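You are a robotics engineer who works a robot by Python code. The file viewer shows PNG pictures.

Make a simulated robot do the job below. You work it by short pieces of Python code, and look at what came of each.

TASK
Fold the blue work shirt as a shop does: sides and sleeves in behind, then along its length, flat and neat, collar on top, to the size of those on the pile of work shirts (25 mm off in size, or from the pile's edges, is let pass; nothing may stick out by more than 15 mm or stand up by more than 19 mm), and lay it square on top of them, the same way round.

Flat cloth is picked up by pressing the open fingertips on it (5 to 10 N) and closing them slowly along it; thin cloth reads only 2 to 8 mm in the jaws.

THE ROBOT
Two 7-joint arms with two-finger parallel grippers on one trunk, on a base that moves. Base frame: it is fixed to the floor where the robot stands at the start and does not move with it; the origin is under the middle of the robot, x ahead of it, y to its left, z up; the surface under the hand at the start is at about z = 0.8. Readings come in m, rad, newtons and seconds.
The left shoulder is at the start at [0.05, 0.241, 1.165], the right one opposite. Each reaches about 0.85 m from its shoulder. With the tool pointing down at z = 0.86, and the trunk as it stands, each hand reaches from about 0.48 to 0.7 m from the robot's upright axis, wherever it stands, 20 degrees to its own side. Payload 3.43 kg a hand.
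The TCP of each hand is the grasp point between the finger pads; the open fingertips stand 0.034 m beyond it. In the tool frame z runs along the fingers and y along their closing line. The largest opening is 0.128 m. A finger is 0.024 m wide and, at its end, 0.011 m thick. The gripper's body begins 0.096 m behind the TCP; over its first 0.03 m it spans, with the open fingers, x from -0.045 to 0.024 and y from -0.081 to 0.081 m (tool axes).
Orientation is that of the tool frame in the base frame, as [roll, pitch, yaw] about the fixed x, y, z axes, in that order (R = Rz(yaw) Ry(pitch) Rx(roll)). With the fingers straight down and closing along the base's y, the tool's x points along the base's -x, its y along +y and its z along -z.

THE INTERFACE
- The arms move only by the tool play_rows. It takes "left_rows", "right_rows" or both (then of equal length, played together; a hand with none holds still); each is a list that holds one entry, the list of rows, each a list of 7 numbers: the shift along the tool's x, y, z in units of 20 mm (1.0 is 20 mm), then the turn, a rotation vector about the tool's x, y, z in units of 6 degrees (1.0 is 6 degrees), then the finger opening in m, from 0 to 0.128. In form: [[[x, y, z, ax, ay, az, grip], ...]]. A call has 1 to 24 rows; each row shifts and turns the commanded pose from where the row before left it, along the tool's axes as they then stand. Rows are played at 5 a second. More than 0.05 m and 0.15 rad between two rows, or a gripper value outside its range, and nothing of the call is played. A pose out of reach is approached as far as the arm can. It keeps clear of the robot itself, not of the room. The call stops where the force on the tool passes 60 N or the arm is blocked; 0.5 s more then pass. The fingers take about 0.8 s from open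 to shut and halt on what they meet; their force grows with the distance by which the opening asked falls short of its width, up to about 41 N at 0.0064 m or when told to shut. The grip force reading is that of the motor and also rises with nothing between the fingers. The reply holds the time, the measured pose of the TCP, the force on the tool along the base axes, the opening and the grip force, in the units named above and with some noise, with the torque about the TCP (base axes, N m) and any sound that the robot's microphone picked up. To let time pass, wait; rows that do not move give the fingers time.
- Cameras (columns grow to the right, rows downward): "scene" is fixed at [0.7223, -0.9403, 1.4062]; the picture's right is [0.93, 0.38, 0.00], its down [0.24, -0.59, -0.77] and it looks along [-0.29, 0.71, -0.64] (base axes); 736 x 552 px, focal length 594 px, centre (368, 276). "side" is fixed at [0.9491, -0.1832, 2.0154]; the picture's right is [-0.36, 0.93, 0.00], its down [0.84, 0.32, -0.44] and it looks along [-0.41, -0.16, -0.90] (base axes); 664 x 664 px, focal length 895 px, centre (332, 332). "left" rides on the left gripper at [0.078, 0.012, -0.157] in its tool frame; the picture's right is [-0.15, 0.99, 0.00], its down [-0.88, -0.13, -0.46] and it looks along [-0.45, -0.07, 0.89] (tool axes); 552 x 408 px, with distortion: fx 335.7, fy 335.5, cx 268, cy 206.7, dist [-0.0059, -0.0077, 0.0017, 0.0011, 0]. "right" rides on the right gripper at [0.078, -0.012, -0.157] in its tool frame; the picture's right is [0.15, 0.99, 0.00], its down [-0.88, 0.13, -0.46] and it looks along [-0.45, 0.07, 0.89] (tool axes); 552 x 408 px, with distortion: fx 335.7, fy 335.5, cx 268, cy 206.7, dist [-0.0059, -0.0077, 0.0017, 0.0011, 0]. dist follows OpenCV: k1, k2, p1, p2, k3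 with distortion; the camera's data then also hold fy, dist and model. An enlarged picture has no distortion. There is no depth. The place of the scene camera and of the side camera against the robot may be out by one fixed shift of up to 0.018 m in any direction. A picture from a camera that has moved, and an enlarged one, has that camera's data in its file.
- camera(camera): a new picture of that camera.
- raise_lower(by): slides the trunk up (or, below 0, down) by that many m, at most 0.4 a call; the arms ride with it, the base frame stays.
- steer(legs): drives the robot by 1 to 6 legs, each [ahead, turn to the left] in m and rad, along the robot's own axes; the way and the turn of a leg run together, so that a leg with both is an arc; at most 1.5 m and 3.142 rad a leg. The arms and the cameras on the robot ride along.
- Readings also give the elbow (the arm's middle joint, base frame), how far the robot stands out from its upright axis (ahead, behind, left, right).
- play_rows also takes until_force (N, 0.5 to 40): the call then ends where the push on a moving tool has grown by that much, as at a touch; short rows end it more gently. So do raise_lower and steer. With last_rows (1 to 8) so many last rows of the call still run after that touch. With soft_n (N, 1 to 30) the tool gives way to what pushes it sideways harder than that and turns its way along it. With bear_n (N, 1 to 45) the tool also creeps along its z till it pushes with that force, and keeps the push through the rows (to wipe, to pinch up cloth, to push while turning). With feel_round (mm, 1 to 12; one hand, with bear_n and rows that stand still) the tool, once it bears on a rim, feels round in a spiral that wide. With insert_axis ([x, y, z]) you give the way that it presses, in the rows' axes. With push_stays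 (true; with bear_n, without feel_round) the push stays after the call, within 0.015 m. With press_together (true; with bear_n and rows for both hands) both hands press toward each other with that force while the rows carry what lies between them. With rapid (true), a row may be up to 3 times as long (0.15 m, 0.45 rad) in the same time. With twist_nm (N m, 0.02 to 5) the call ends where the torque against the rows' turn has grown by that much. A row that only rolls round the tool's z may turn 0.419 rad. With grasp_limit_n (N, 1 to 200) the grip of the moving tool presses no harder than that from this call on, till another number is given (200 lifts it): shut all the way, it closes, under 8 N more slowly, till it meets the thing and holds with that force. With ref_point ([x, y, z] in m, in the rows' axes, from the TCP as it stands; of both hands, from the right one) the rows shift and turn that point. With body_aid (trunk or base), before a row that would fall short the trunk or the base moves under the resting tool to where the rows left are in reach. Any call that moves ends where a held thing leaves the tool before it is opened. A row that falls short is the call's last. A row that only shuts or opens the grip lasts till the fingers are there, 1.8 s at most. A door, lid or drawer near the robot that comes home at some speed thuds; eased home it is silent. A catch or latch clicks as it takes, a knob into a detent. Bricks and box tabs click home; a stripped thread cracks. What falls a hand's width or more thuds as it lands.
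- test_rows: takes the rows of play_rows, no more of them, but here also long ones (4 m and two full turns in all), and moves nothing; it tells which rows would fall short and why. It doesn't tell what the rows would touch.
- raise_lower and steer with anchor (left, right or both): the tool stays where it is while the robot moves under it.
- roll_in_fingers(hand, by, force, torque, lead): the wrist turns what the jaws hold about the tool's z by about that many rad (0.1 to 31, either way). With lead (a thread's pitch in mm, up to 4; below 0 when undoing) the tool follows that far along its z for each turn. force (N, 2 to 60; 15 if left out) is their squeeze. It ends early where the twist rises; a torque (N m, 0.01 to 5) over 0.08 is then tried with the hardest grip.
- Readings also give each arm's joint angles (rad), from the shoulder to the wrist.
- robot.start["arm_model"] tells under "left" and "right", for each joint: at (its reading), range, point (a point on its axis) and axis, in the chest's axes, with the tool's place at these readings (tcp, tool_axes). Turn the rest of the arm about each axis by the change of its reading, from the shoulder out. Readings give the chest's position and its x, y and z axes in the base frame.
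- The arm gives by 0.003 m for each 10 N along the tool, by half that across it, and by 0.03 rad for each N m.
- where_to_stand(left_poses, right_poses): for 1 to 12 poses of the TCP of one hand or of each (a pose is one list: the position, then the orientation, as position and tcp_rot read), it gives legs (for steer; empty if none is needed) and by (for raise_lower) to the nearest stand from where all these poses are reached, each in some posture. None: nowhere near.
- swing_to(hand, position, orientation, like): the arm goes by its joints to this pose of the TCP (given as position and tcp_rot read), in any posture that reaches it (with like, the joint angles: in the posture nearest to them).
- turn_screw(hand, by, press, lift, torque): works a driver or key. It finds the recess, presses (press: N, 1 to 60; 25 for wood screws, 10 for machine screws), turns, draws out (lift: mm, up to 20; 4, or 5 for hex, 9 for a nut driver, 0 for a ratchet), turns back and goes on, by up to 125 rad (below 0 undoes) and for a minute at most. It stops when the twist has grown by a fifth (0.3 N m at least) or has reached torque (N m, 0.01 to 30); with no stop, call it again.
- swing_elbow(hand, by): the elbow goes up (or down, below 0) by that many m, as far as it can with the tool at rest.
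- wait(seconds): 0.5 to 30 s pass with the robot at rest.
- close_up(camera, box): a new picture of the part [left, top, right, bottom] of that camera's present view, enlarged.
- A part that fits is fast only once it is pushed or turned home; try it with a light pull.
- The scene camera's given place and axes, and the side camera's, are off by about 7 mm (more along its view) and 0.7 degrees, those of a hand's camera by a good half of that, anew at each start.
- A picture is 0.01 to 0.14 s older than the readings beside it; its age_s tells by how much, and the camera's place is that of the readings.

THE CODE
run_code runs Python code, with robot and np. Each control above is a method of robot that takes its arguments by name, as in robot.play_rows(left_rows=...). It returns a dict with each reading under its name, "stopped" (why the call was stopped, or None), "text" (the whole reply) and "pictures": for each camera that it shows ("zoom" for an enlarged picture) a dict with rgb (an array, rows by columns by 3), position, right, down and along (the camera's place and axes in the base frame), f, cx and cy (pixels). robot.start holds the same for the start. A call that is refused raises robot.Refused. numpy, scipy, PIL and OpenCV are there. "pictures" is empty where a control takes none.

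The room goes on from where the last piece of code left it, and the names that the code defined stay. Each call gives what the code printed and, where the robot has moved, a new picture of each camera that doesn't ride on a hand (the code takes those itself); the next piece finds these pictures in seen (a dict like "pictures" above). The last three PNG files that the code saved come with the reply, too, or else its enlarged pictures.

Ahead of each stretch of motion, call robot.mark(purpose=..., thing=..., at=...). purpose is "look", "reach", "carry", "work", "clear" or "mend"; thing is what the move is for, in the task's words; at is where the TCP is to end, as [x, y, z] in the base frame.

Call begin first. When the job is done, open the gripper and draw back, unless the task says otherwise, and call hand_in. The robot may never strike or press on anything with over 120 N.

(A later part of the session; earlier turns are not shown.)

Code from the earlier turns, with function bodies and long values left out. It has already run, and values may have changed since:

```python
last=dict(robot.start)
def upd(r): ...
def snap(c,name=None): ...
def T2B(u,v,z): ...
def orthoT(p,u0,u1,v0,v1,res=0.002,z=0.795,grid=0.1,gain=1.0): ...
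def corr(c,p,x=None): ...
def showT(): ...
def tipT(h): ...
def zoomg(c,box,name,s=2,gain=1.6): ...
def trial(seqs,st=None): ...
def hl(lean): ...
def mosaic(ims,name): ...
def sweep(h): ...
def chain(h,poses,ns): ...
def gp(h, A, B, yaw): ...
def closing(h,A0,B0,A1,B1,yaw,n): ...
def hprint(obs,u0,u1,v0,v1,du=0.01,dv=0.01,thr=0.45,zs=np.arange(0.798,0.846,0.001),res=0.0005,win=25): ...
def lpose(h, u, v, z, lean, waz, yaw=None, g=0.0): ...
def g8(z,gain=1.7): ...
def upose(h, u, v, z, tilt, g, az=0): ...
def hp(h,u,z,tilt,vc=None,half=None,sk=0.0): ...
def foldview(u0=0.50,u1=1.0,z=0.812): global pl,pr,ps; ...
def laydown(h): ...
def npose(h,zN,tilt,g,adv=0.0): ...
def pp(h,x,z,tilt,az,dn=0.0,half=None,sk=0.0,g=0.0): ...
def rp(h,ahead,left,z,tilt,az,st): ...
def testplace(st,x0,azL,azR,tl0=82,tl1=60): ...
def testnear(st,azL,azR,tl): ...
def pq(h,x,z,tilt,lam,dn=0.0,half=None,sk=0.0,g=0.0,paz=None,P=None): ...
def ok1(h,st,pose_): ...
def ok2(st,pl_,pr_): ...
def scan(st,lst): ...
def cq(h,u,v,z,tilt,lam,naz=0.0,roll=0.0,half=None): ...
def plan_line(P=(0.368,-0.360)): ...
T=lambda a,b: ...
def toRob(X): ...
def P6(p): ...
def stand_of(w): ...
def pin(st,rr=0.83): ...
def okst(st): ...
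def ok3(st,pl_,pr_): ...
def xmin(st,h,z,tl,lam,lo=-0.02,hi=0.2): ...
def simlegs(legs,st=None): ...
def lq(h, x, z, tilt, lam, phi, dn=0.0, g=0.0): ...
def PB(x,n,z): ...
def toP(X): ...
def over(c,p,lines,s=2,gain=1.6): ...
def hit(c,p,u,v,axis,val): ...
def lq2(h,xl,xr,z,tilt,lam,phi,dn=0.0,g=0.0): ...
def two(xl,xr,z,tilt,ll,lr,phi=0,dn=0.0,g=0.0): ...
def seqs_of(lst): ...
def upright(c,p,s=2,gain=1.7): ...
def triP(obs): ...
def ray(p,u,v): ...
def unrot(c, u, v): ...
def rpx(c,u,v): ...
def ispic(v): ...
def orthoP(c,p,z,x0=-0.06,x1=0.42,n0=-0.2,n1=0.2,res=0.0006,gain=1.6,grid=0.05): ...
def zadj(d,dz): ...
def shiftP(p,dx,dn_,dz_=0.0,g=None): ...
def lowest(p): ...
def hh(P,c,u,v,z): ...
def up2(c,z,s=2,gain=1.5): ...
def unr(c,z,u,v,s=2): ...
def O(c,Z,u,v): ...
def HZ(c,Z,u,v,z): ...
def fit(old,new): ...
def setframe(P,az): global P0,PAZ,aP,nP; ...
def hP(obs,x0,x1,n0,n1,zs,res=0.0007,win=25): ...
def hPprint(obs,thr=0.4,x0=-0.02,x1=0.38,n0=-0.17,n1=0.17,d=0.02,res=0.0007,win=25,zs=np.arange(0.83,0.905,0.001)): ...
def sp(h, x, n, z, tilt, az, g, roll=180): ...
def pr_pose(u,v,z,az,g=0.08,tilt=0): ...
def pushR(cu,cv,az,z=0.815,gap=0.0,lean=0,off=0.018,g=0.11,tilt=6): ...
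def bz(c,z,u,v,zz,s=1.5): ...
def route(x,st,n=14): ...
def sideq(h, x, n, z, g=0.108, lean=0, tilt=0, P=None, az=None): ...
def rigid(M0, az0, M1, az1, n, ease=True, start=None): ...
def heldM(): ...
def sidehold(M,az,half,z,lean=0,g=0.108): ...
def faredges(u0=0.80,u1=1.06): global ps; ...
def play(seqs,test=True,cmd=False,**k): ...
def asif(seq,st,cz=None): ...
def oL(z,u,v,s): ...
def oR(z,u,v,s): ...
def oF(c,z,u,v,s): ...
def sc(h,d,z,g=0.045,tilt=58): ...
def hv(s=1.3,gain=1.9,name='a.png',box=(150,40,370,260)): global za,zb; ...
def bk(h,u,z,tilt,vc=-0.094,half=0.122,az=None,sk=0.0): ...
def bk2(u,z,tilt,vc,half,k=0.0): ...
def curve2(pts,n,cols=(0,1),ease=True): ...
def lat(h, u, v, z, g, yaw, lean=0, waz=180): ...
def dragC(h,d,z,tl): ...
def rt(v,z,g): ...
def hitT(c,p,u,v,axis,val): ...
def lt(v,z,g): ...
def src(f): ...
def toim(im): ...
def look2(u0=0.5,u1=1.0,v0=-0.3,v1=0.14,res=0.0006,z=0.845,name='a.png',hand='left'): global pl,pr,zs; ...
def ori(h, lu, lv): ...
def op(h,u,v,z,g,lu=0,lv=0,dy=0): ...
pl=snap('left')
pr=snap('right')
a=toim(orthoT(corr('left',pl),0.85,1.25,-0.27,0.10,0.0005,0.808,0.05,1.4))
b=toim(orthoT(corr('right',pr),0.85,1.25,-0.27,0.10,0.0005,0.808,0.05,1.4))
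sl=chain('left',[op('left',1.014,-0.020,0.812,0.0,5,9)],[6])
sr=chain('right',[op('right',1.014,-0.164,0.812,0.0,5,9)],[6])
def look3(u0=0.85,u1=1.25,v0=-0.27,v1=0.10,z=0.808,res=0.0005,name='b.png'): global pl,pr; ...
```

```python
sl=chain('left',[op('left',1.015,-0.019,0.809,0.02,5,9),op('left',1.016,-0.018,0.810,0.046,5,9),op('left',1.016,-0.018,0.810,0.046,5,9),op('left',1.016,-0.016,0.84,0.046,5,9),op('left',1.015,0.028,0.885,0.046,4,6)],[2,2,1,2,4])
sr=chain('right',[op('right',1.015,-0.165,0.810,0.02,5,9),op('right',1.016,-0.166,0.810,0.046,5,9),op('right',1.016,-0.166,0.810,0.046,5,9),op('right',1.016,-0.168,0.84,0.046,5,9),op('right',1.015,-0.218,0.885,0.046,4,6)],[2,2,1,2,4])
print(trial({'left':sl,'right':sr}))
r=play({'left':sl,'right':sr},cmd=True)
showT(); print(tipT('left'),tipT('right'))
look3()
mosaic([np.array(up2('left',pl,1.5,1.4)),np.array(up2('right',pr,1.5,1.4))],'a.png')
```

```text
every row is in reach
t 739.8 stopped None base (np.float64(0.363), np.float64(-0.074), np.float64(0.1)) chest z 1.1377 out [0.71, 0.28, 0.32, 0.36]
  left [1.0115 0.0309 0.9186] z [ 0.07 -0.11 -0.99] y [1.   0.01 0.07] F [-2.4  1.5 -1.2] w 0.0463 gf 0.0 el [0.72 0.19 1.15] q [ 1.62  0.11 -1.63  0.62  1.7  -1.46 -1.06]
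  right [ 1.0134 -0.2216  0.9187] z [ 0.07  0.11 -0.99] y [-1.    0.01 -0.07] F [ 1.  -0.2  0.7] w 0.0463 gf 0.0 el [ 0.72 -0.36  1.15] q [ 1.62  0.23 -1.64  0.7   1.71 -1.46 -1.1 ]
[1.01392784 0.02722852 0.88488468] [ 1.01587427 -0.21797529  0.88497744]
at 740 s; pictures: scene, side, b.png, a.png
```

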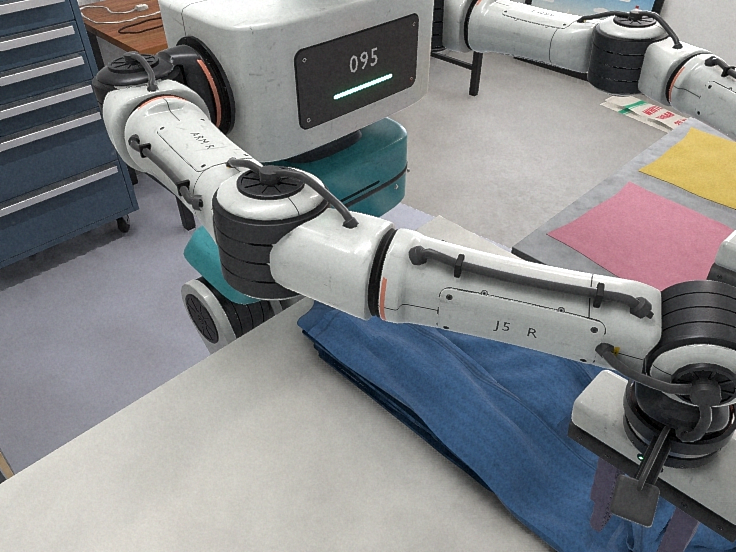

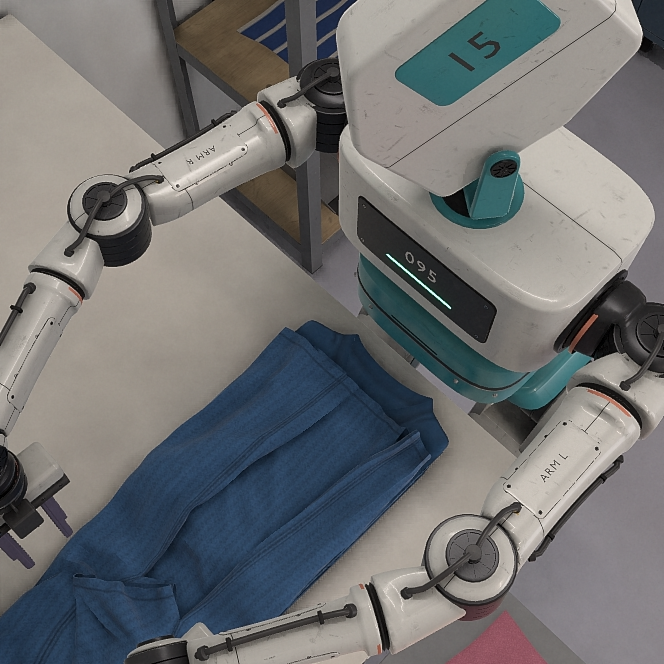

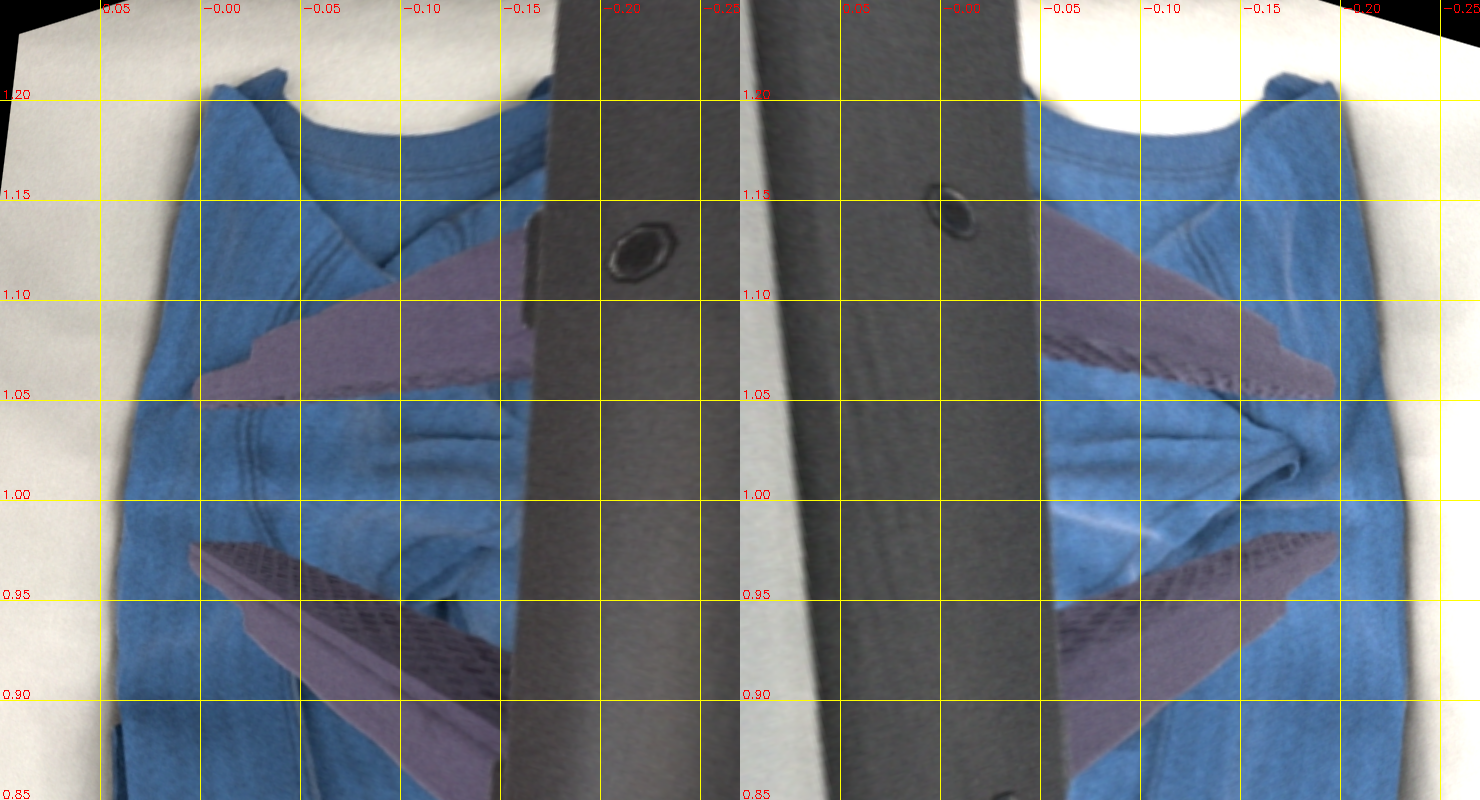

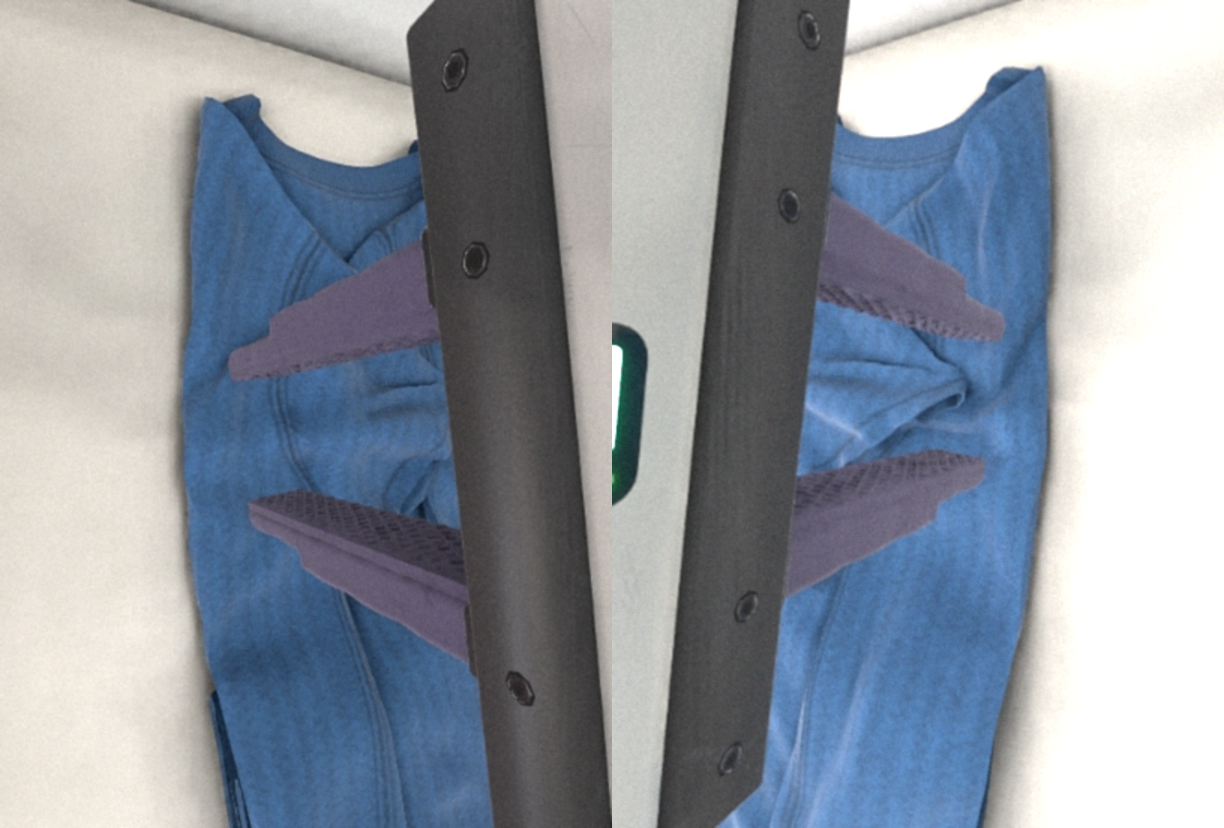

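```python
robot.mark(purpose='reach',thing='side folds of the blue work shirt',at=T2B(1.02,0.03,0.84).tolist())
sl=chain('left',[op('left',1.022,0.029,0.84,0.042,4,4),op('left',1.022,0.029,0.8045,0.042,4,4),op('left',1.022,0.029,0.8045,0.042,4,4)],[3,4,2])
sr=chain('right',[op('right',1.022,-0.2225,0.84,0.042,4,4),op('right',1.022,-0.2225,0.8045,0.042,4,4),op('right',1.022,-0.2225,0.8045,0.042,4,4)],[3,4,2])
print(trial({'left':sl,'right':sr}))
# later carry: reach test
cc=curve2([[1.02,0.805,4],[0.985,0.862,6],[0.90,0.905,8],[0.80,0.905,8],[0.72,0.875,8]],22)
print(trial({'left':[op('left',p[0],0.03,p[1],0,p[2],4) for p in cc],'right':[op('right',p[0],-0.222,p[1],0,p[2],4) for p in cc]}))
r=play({'left':sl,'right':sr},cmd=True)
showT(); print(tipT('left'),tipT('right'))
hv(1.3,1.5,box=(120,20,400,300))
```

```text
every row is in reach
every row is in reach
t 741.8 stopped None base (np.float64(0.363), np.float64(-0.074), np.float64(0.1)) chest z 1.1399 out [0.71, 0.28, 0.29, 0.33]
  left [1.0182 0.0305 0.8405] z [ 0.07 -0.07 -1.  ] y [1.   0.01 0.07] F [-2.   3.2  4.5] w 0.0401 gf 0.0 el [0.72 0.14 1.11] q [ 1.48 -0.02 -1.64  0.38  1.63 -1.37 -1.17]
  right [ 1.0193 -0.2249  0.8395] z [ 0.07  0.07 -1.  ] y [-1.    0.01 -0.07] F [ 0.9 -0.1  3.6] w 0.0418 gf 0.0 el [ 0.72 -0.34  1.11] q [ 1.49  0.15 -1.68  0.55  1.67 -1.35 -1.17]
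[1.02049759 0.02818697 0.80665376] [ 1.02164822 -0.22249226  0.80566536]
at 742 s; pictures: scene, side, a.png
```

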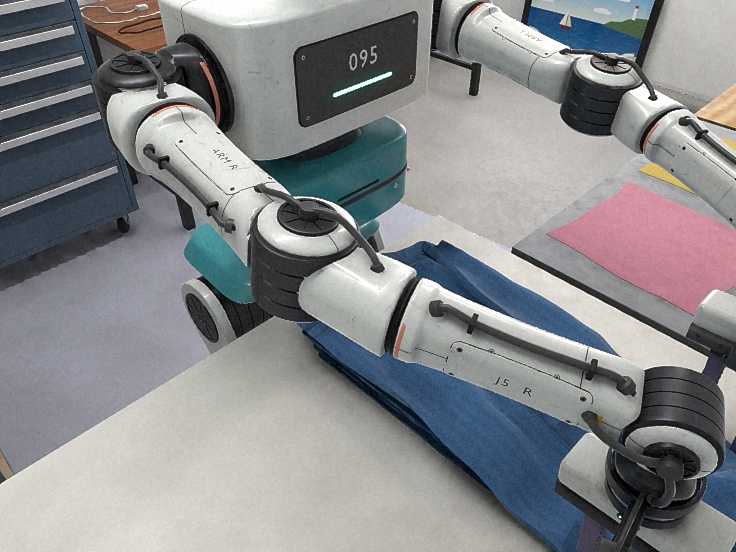

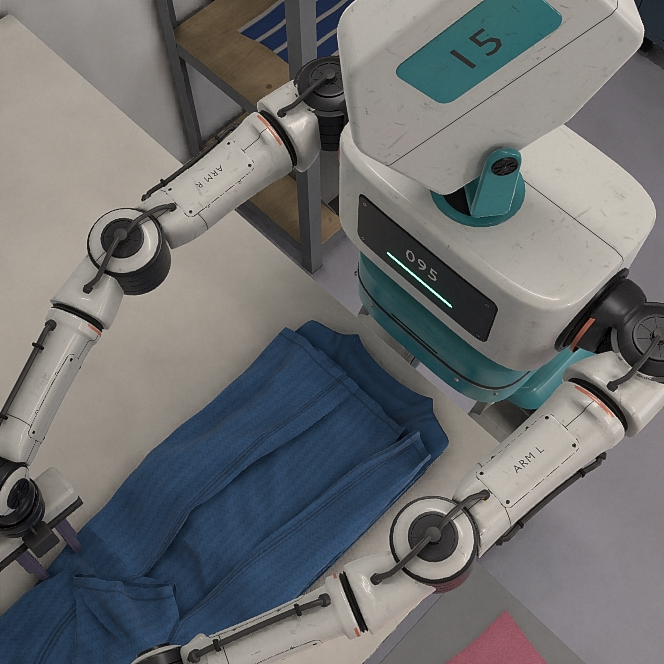

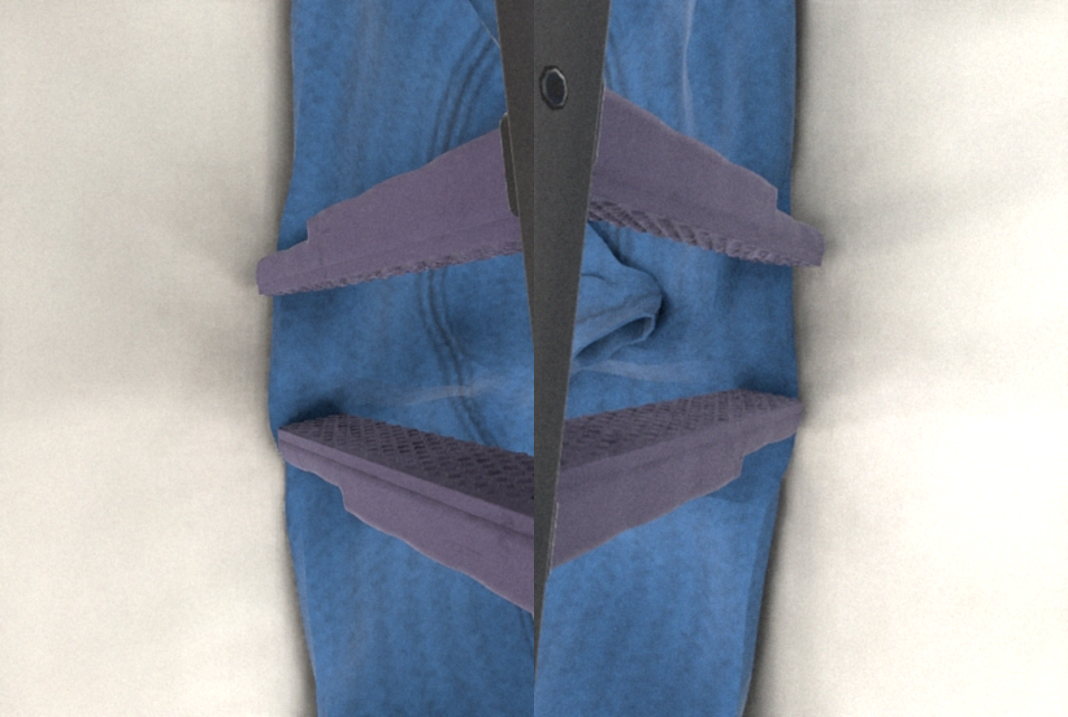

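```python
robot.mark(purpose='work',thing='top half of the blue work shirt (fold along its length)',at=T2B(0.72,0.03,0.91).tolist())
sl=chain('left',[op('left',1.019,0.028,0.803,0.036,3,4),op('left',1.014,0.028,0.8025,0.0,2.5,4),op('left',1.014,0.028,0.8025,0.0,2.5,4)],[1,4,3])
sr=chain('right',[op('right',1.019,-0.2215,0.8025,0.036,3,4),op('right',1.014,-0.2215,0.802,0.0,2.5,4),op('right',1.014,-0.2215,0.802,0.0,2.5,4)],[1,4,3])
r=play({'left':sl,'right':sr},cmd=True)
showT()
if max(last['right_grip_width'],last['left_grip_width'])>0.011:
    upd(robot.wait(seconds=0.5)); print(last['left_grip_width'],last['right_grip_width'])
sl=chain('left',[op('left',0.995,0.029,0.85,0.0,6,4)],[5])
sr=chain('right',[op('right',0.995,-0.2225,0.85,0.0,6,4)],[5])
r=play({'left':sl,'right':sr},cmd=True)
showT(); print(tipT('left'),tipT('right'))
look3()
mosaic([np.array(up2('left',pl,1.5,1.4)),np.array(up2('right',pr,1.5,1.4))],'a.png')
zc=zoomg('scene',[480,400,736,552],'c.png',1.3,1.7)
```

```text
t 744.7 stopped None base (np.float64(0.363), np.float64(-0.074), np.float64(0.1)) chest z 1.1398 out [0.71, 0.28, 0.29, 0.33]
  left [1.0115 0.0296 0.839 ] z [ 0.05 -0.07 -1.  ] y [ 1.   -0.    0.05] F [-1.9  2.6  4.3] w 0.0034 gf 11.2 el [0.72 0.15 1.11] q [ 1.47 -0.   -1.63  0.42  1.63 -1.39 -1.16]
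  right [ 1.013  -0.2235  0.8382] z [ 0.05  0.07 -1.  ] y [-1.    0.   -0.05] F [1.9 0.7 6.1] w 0.0022 gf 19.7 el [ 0.72 -0.34  1.11] q [ 1.49  0.16 -1.68  0.58  1.67 -1.36 -1.16]
t 746.7 stopped None base (np.float64(0.363), np.float64(-0.074), np.float64(0.1)) chest z 1.1403 out [0.68, 0.28, 0.35, 0.39]
  left [0.9909 0.0314 0.8835] z [ 0.1  -0.07 -0.99] y [1.   0.01 0.1 ] F [ 0.3  2.5 -1.5] w 0.0032 gf 9.9 el [0.72 0.22 1.14] q [ 1.58  0.22 -1.68  0.89  1.64 -1.37 -0.9 ]
  right [ 0.992  -0.2248  0.8833] z [ 0.1   0.07 -0.99] y [-1.   0.  -0.1] F [0.6 1.1 0.6] w 0.0022 gf 20.0 el [ 0.71 -0.4   1.14] q [ 1.59  0.34 -1.71  0.96  1.66 -1.36 -0.96]
[0.99425701 0.02901069 0.84975613] [ 0.99528252 -0.22244607  0.84953999]
at 747 s; pictures: scene, side, b.png, a.png, c.png
```

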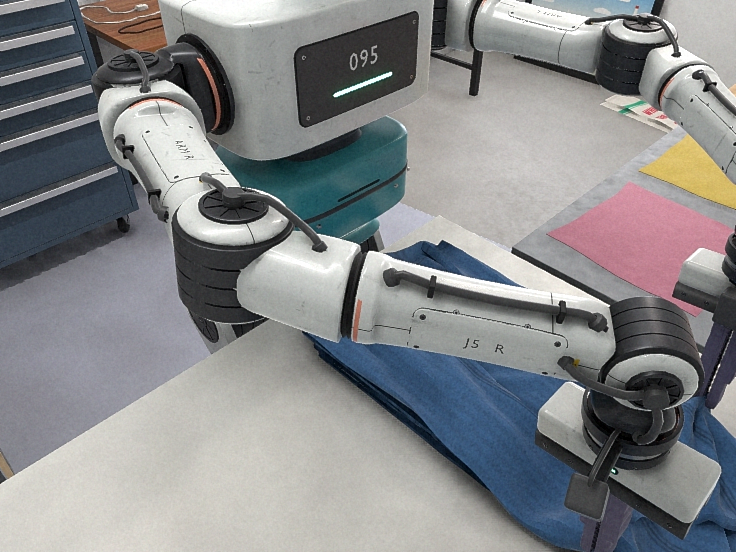

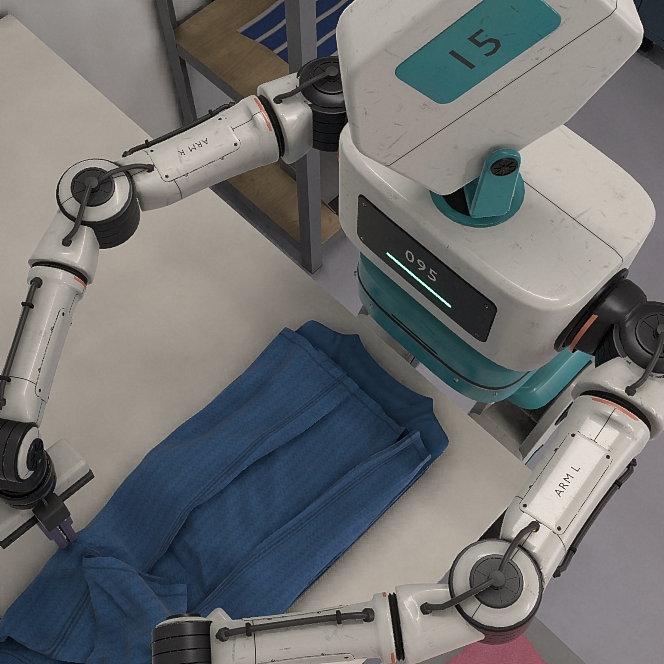

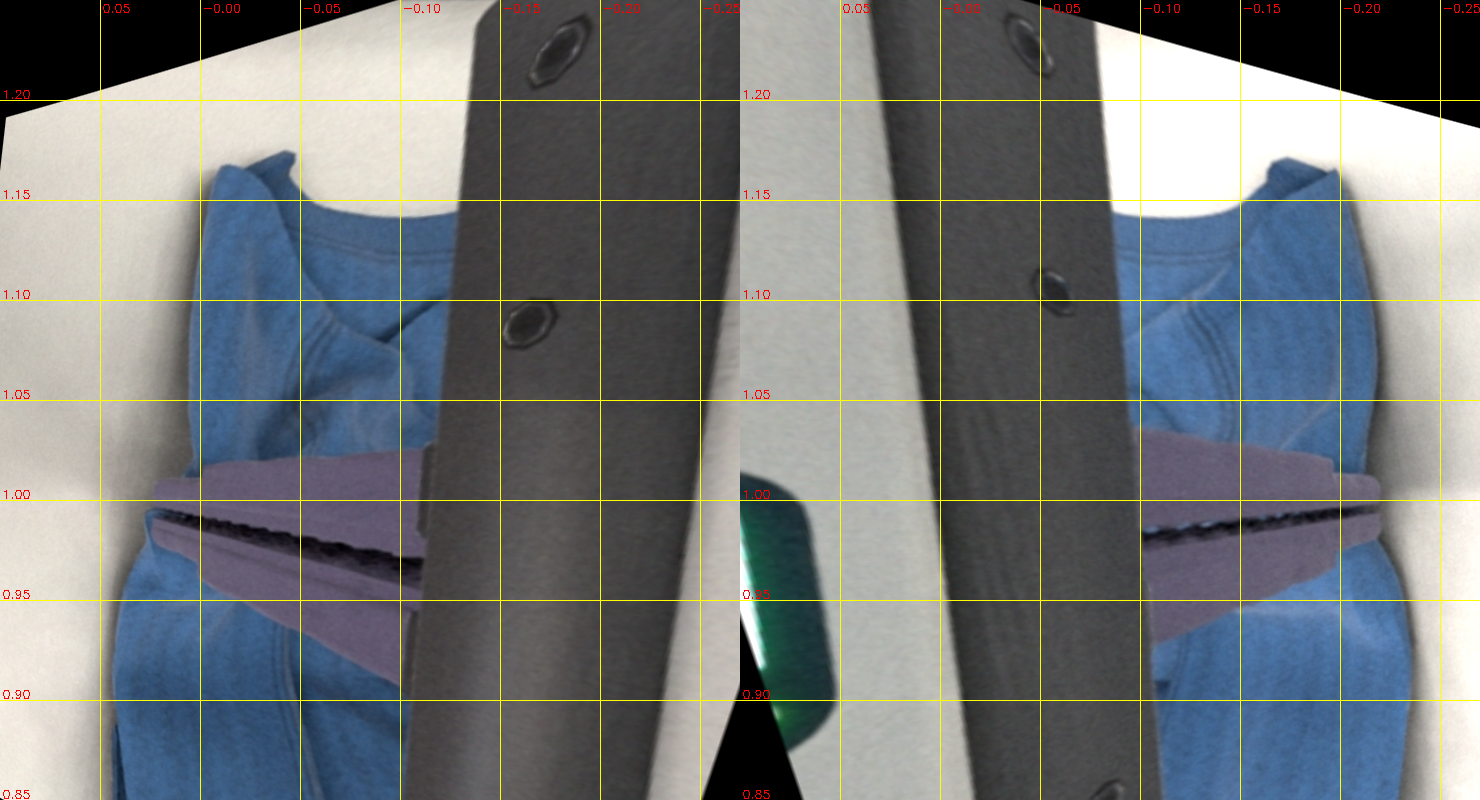

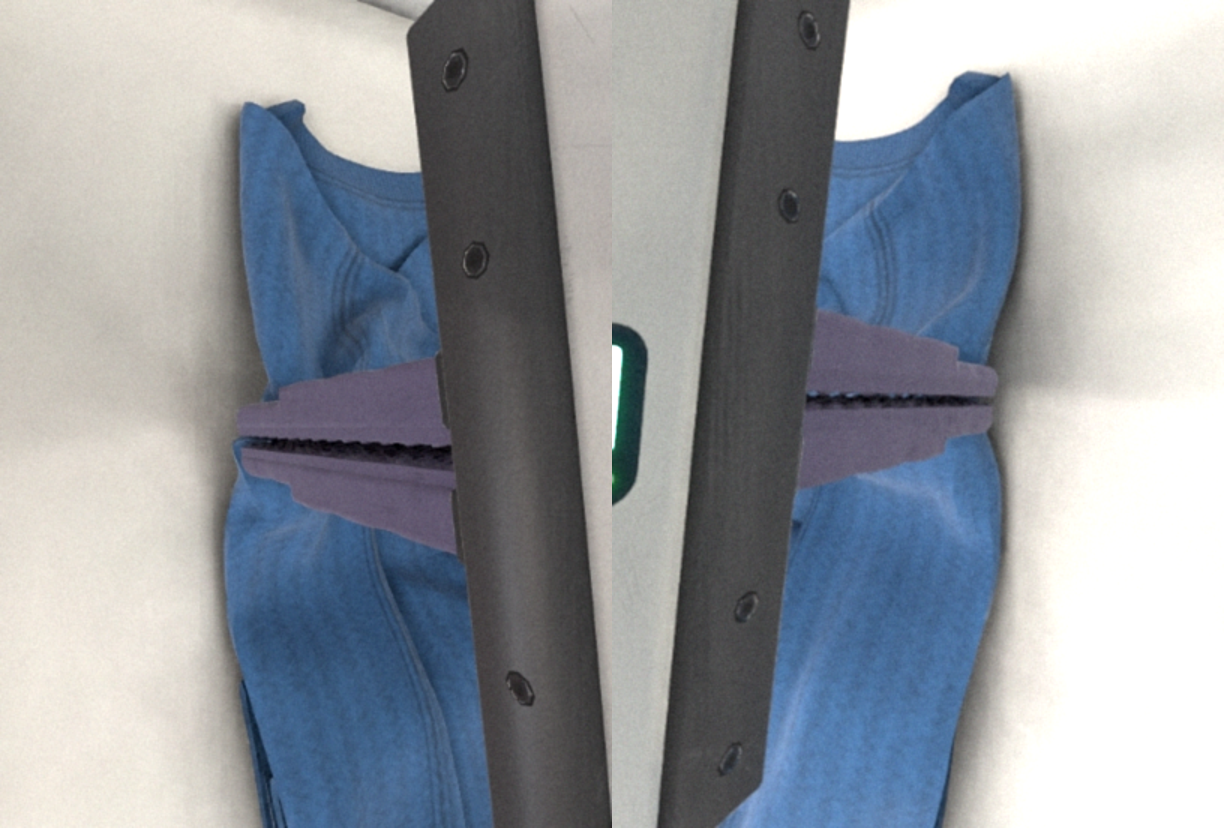

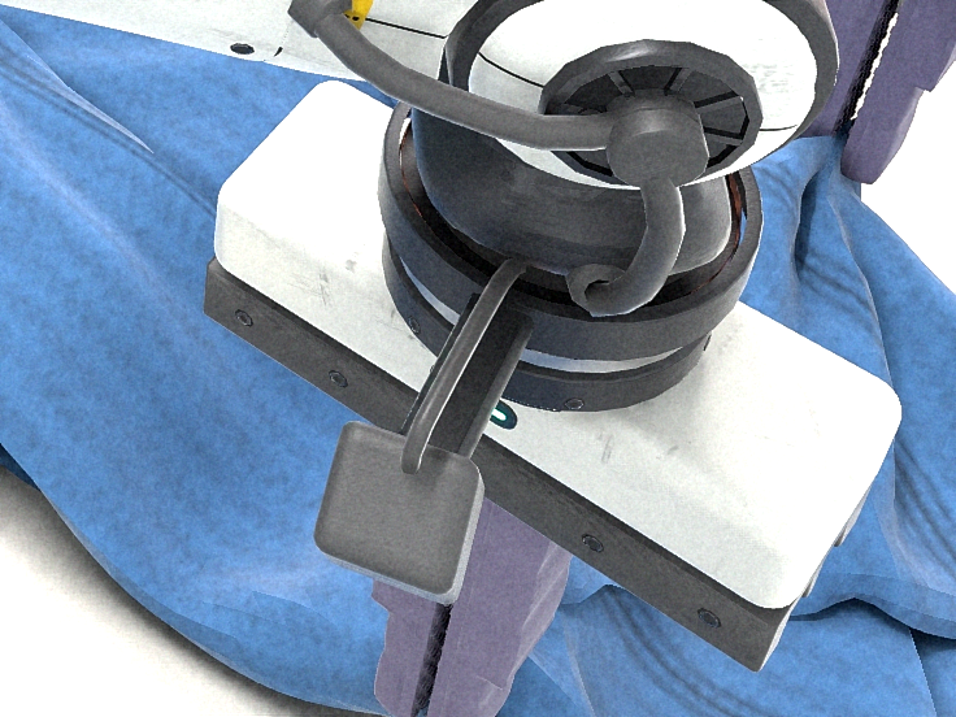

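```python
cc=curve2([[0.995,0.85,6,0.0],[0.955,0.885,7,0.006],[0.89,0.903,8,0.008],[0.83,0.903,8,0.008]],12)
sl=[op('left',p[0],0.029+p[3],p[1],0,p[2],4) for p in cc]
sr=[op('right',p[0],-0.2225-p[3]*0.8,p[1],0,p[2],4) for p in cc]
r=play({'left':sl,'right':sr},cmd=True)
showT(); print(tipT('left'),tipT('right'))
look3(0.65,1.1,z=0.85)
mosaic([np.array(up2('left',pl,1.5,1.4)),np.array(up2('right',pr,1.5,1.4))],'a.png')
zc=zoomg('scene',[380,280,736,552],'c.png',1.5,1.6)
```

```text
t 749.6 stopped None base (np.float64(0.363), np.float64(-0.074), np.float64(0.1)) chest z 1.1396 out [0.51, 0.28, 0.46, 0.5]
  left [0.8253 0.039  0.9362] z [ 0.14 -0.07 -0.99] y [0.99 0.01 0.14] F [-1.3  2.2 -0.8] w 0.0032 gf 9.9 el [0.68 0.33 1.18] q [ 1.74  0.61 -1.68  1.86  1.6  -1.41 -0.32]
  right [ 0.8248 -0.231   0.9356] z [ 0.14  0.07 -0.99] y [-0.99  0.01 -0.14] F [0.2 0.8 0.6] w 0.0022 gf 19.5 el [ 0.65 -0.51  1.19] q [ 1.78  0.76 -1.73  1.91  1.6  -1.39 -0.41]
[0.82996784 0.03658636 0.90260381] [ 0.82956591 -0.22872904  0.90201805]
at 750 s; pictures: scene, side, b.png, a.png, c.png
```

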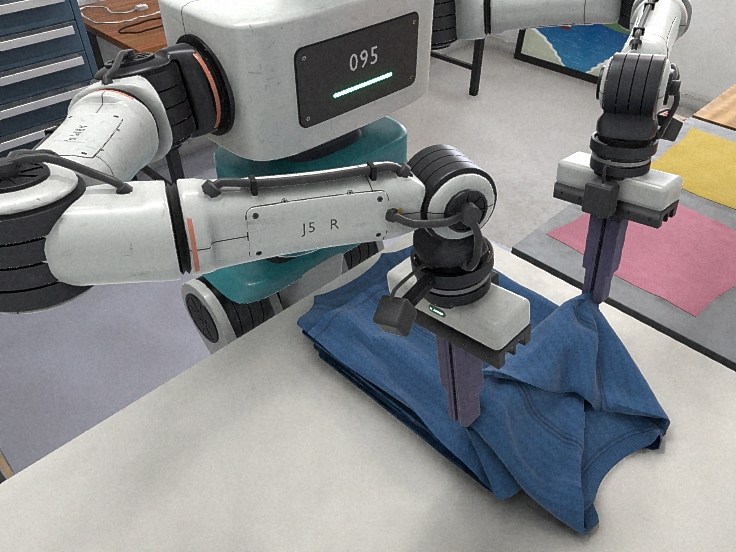

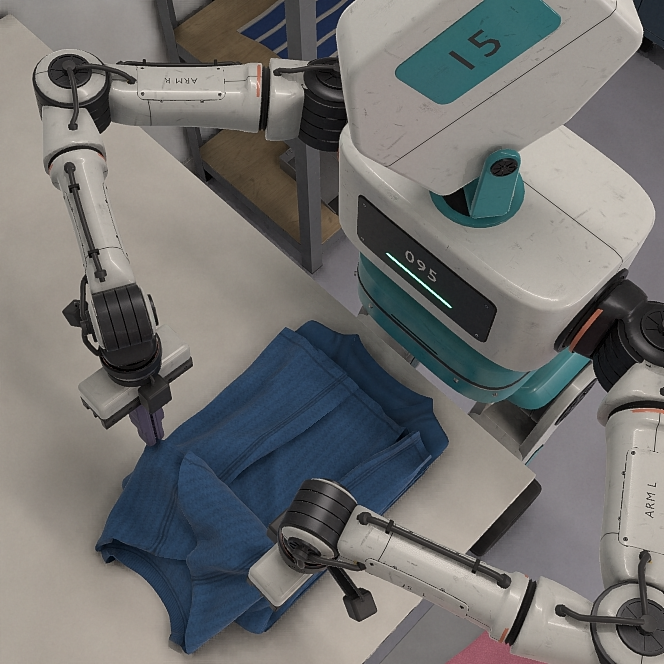

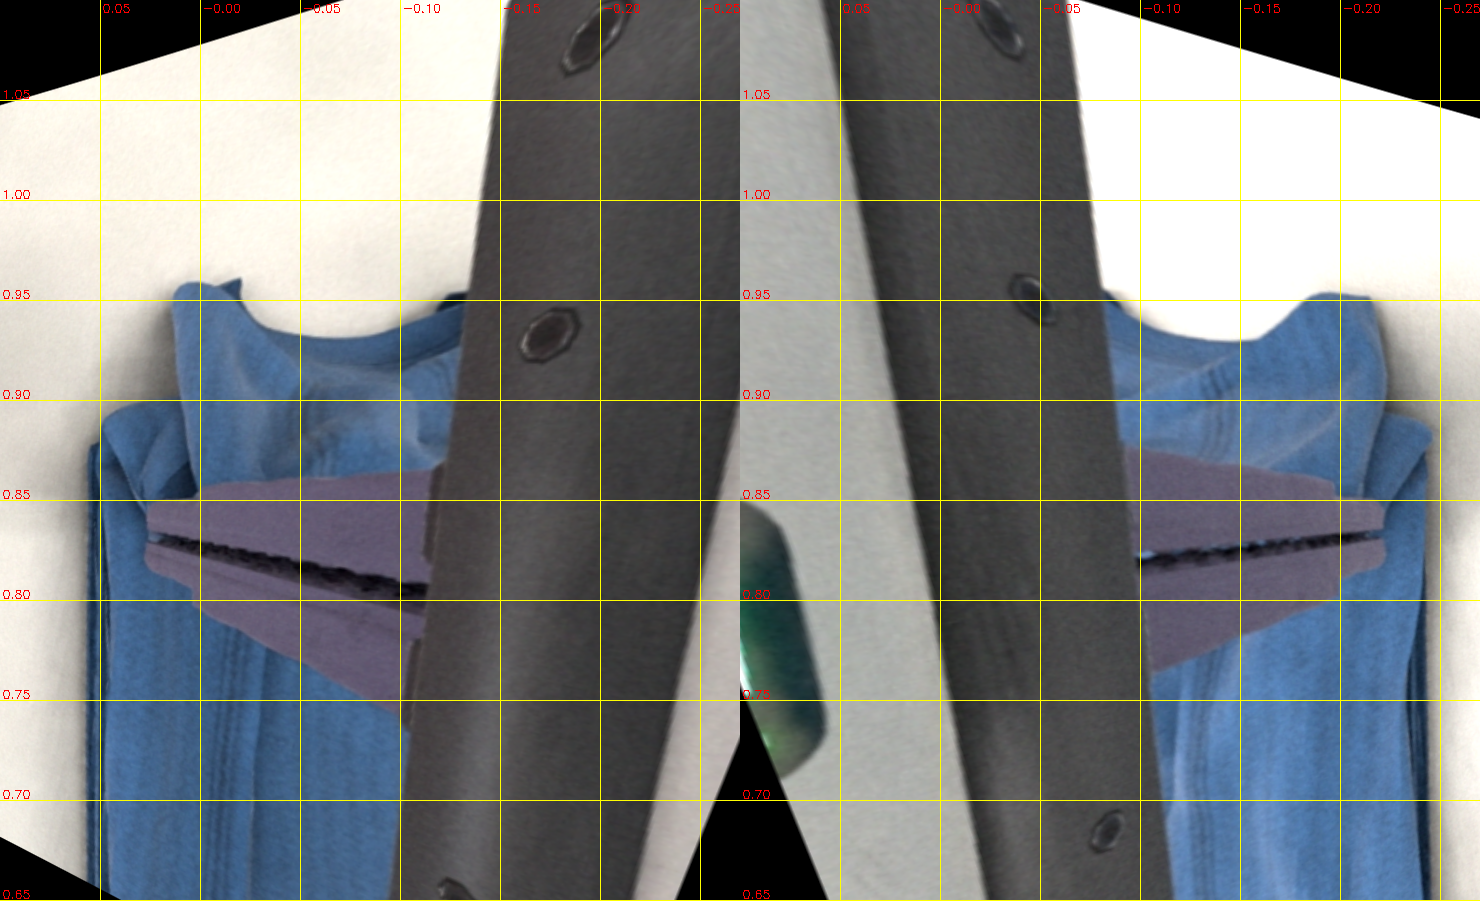

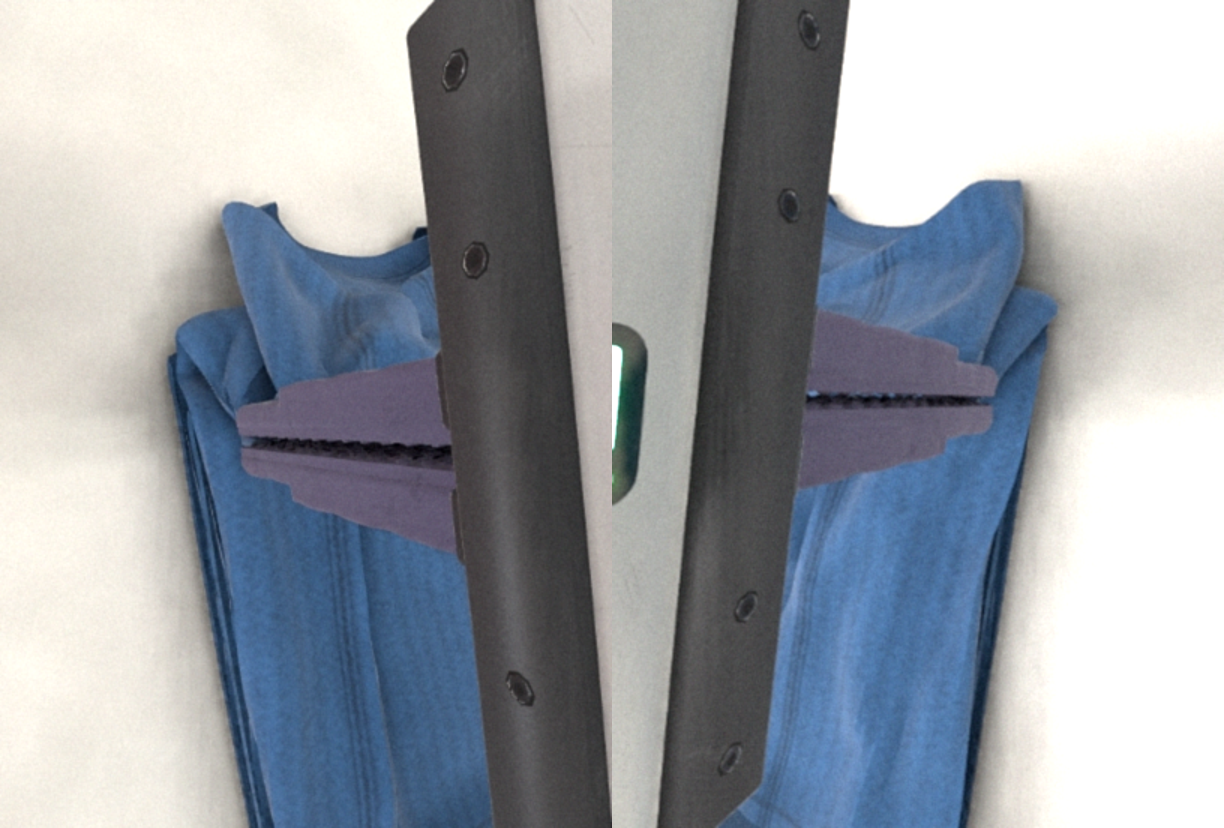

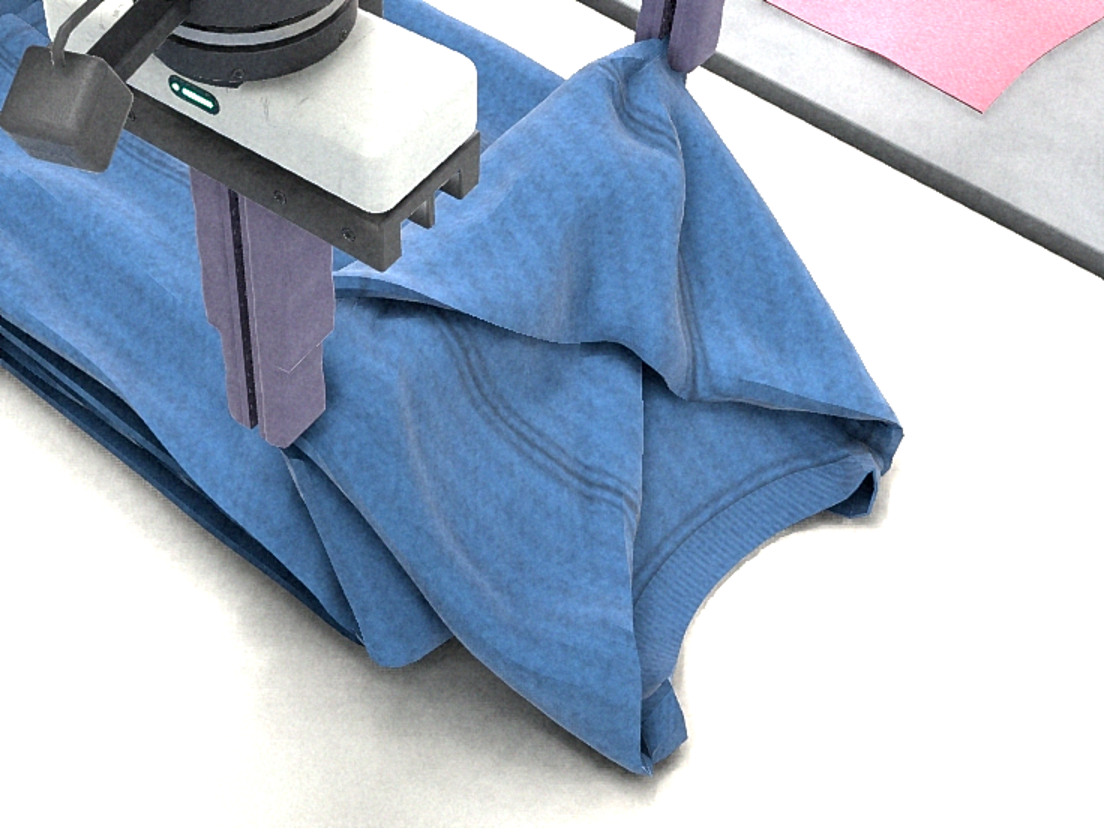

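```python
cc=curve2([[0.83,0.903,8],[0.78,0.90,8],[0.735,0.882,8]],8)
sl=[op('left',p[0],0.038,p[1],0,p[2],4) for p in cc]
sr=[op('right',p[0],-0.229,p[1],0,p[2],4) for p in cc]
r=play({'left':sl,'right':sr},cmd=True)
showT(); print(tipT('left'),tipT('right'))
look2(0.5,1.0,hand=None,z=0.86)
pl=snap('left'); pr=snap('right')
mosaic([np.array(up2('left',pl,1.5,1.4)),np.array(up2('right',pr,1.5,1.4))],'b.png')
zc=zoomg('scene',[330,250,690,520],'c.png',1.5,1.6)
```

```text
t 751.8 stopped None base (np.float64(0.363), np.float64(-0.074), np.float64(0.1)) chest z 1.1402 out [0.42, 0.28, 0.49, 0.53]
  left [0.7291 0.0398 0.9154] z [ 0.14 -0.07 -0.99] y [0.99 0.01 0.14] F [-0.   0.5 -0.7] w 0.0032 gf 9.8 el [0.66 0.35 1.18] q [ 1.72  0.69 -1.7   2.22  1.51 -1.4  -0.03]
  right [ 0.7291 -0.2311  0.9146] z [ 0.14  0.07 -0.99] y [-0.99  0.01 -0.14] F [0.4 1.3 1.4] w 0.0022 gf 20.4 el [ 0.62 -0.54  1.18] q [ 1.77  0.88 -1.76  2.29  1.52 -1.37 -0.15]
[0.7337654  0.03743786 0.88179918] [ 0.73394074 -0.22876509  0.88102269]
at 752 s; pictures: scene, side, a.png, b.png, c.png
```

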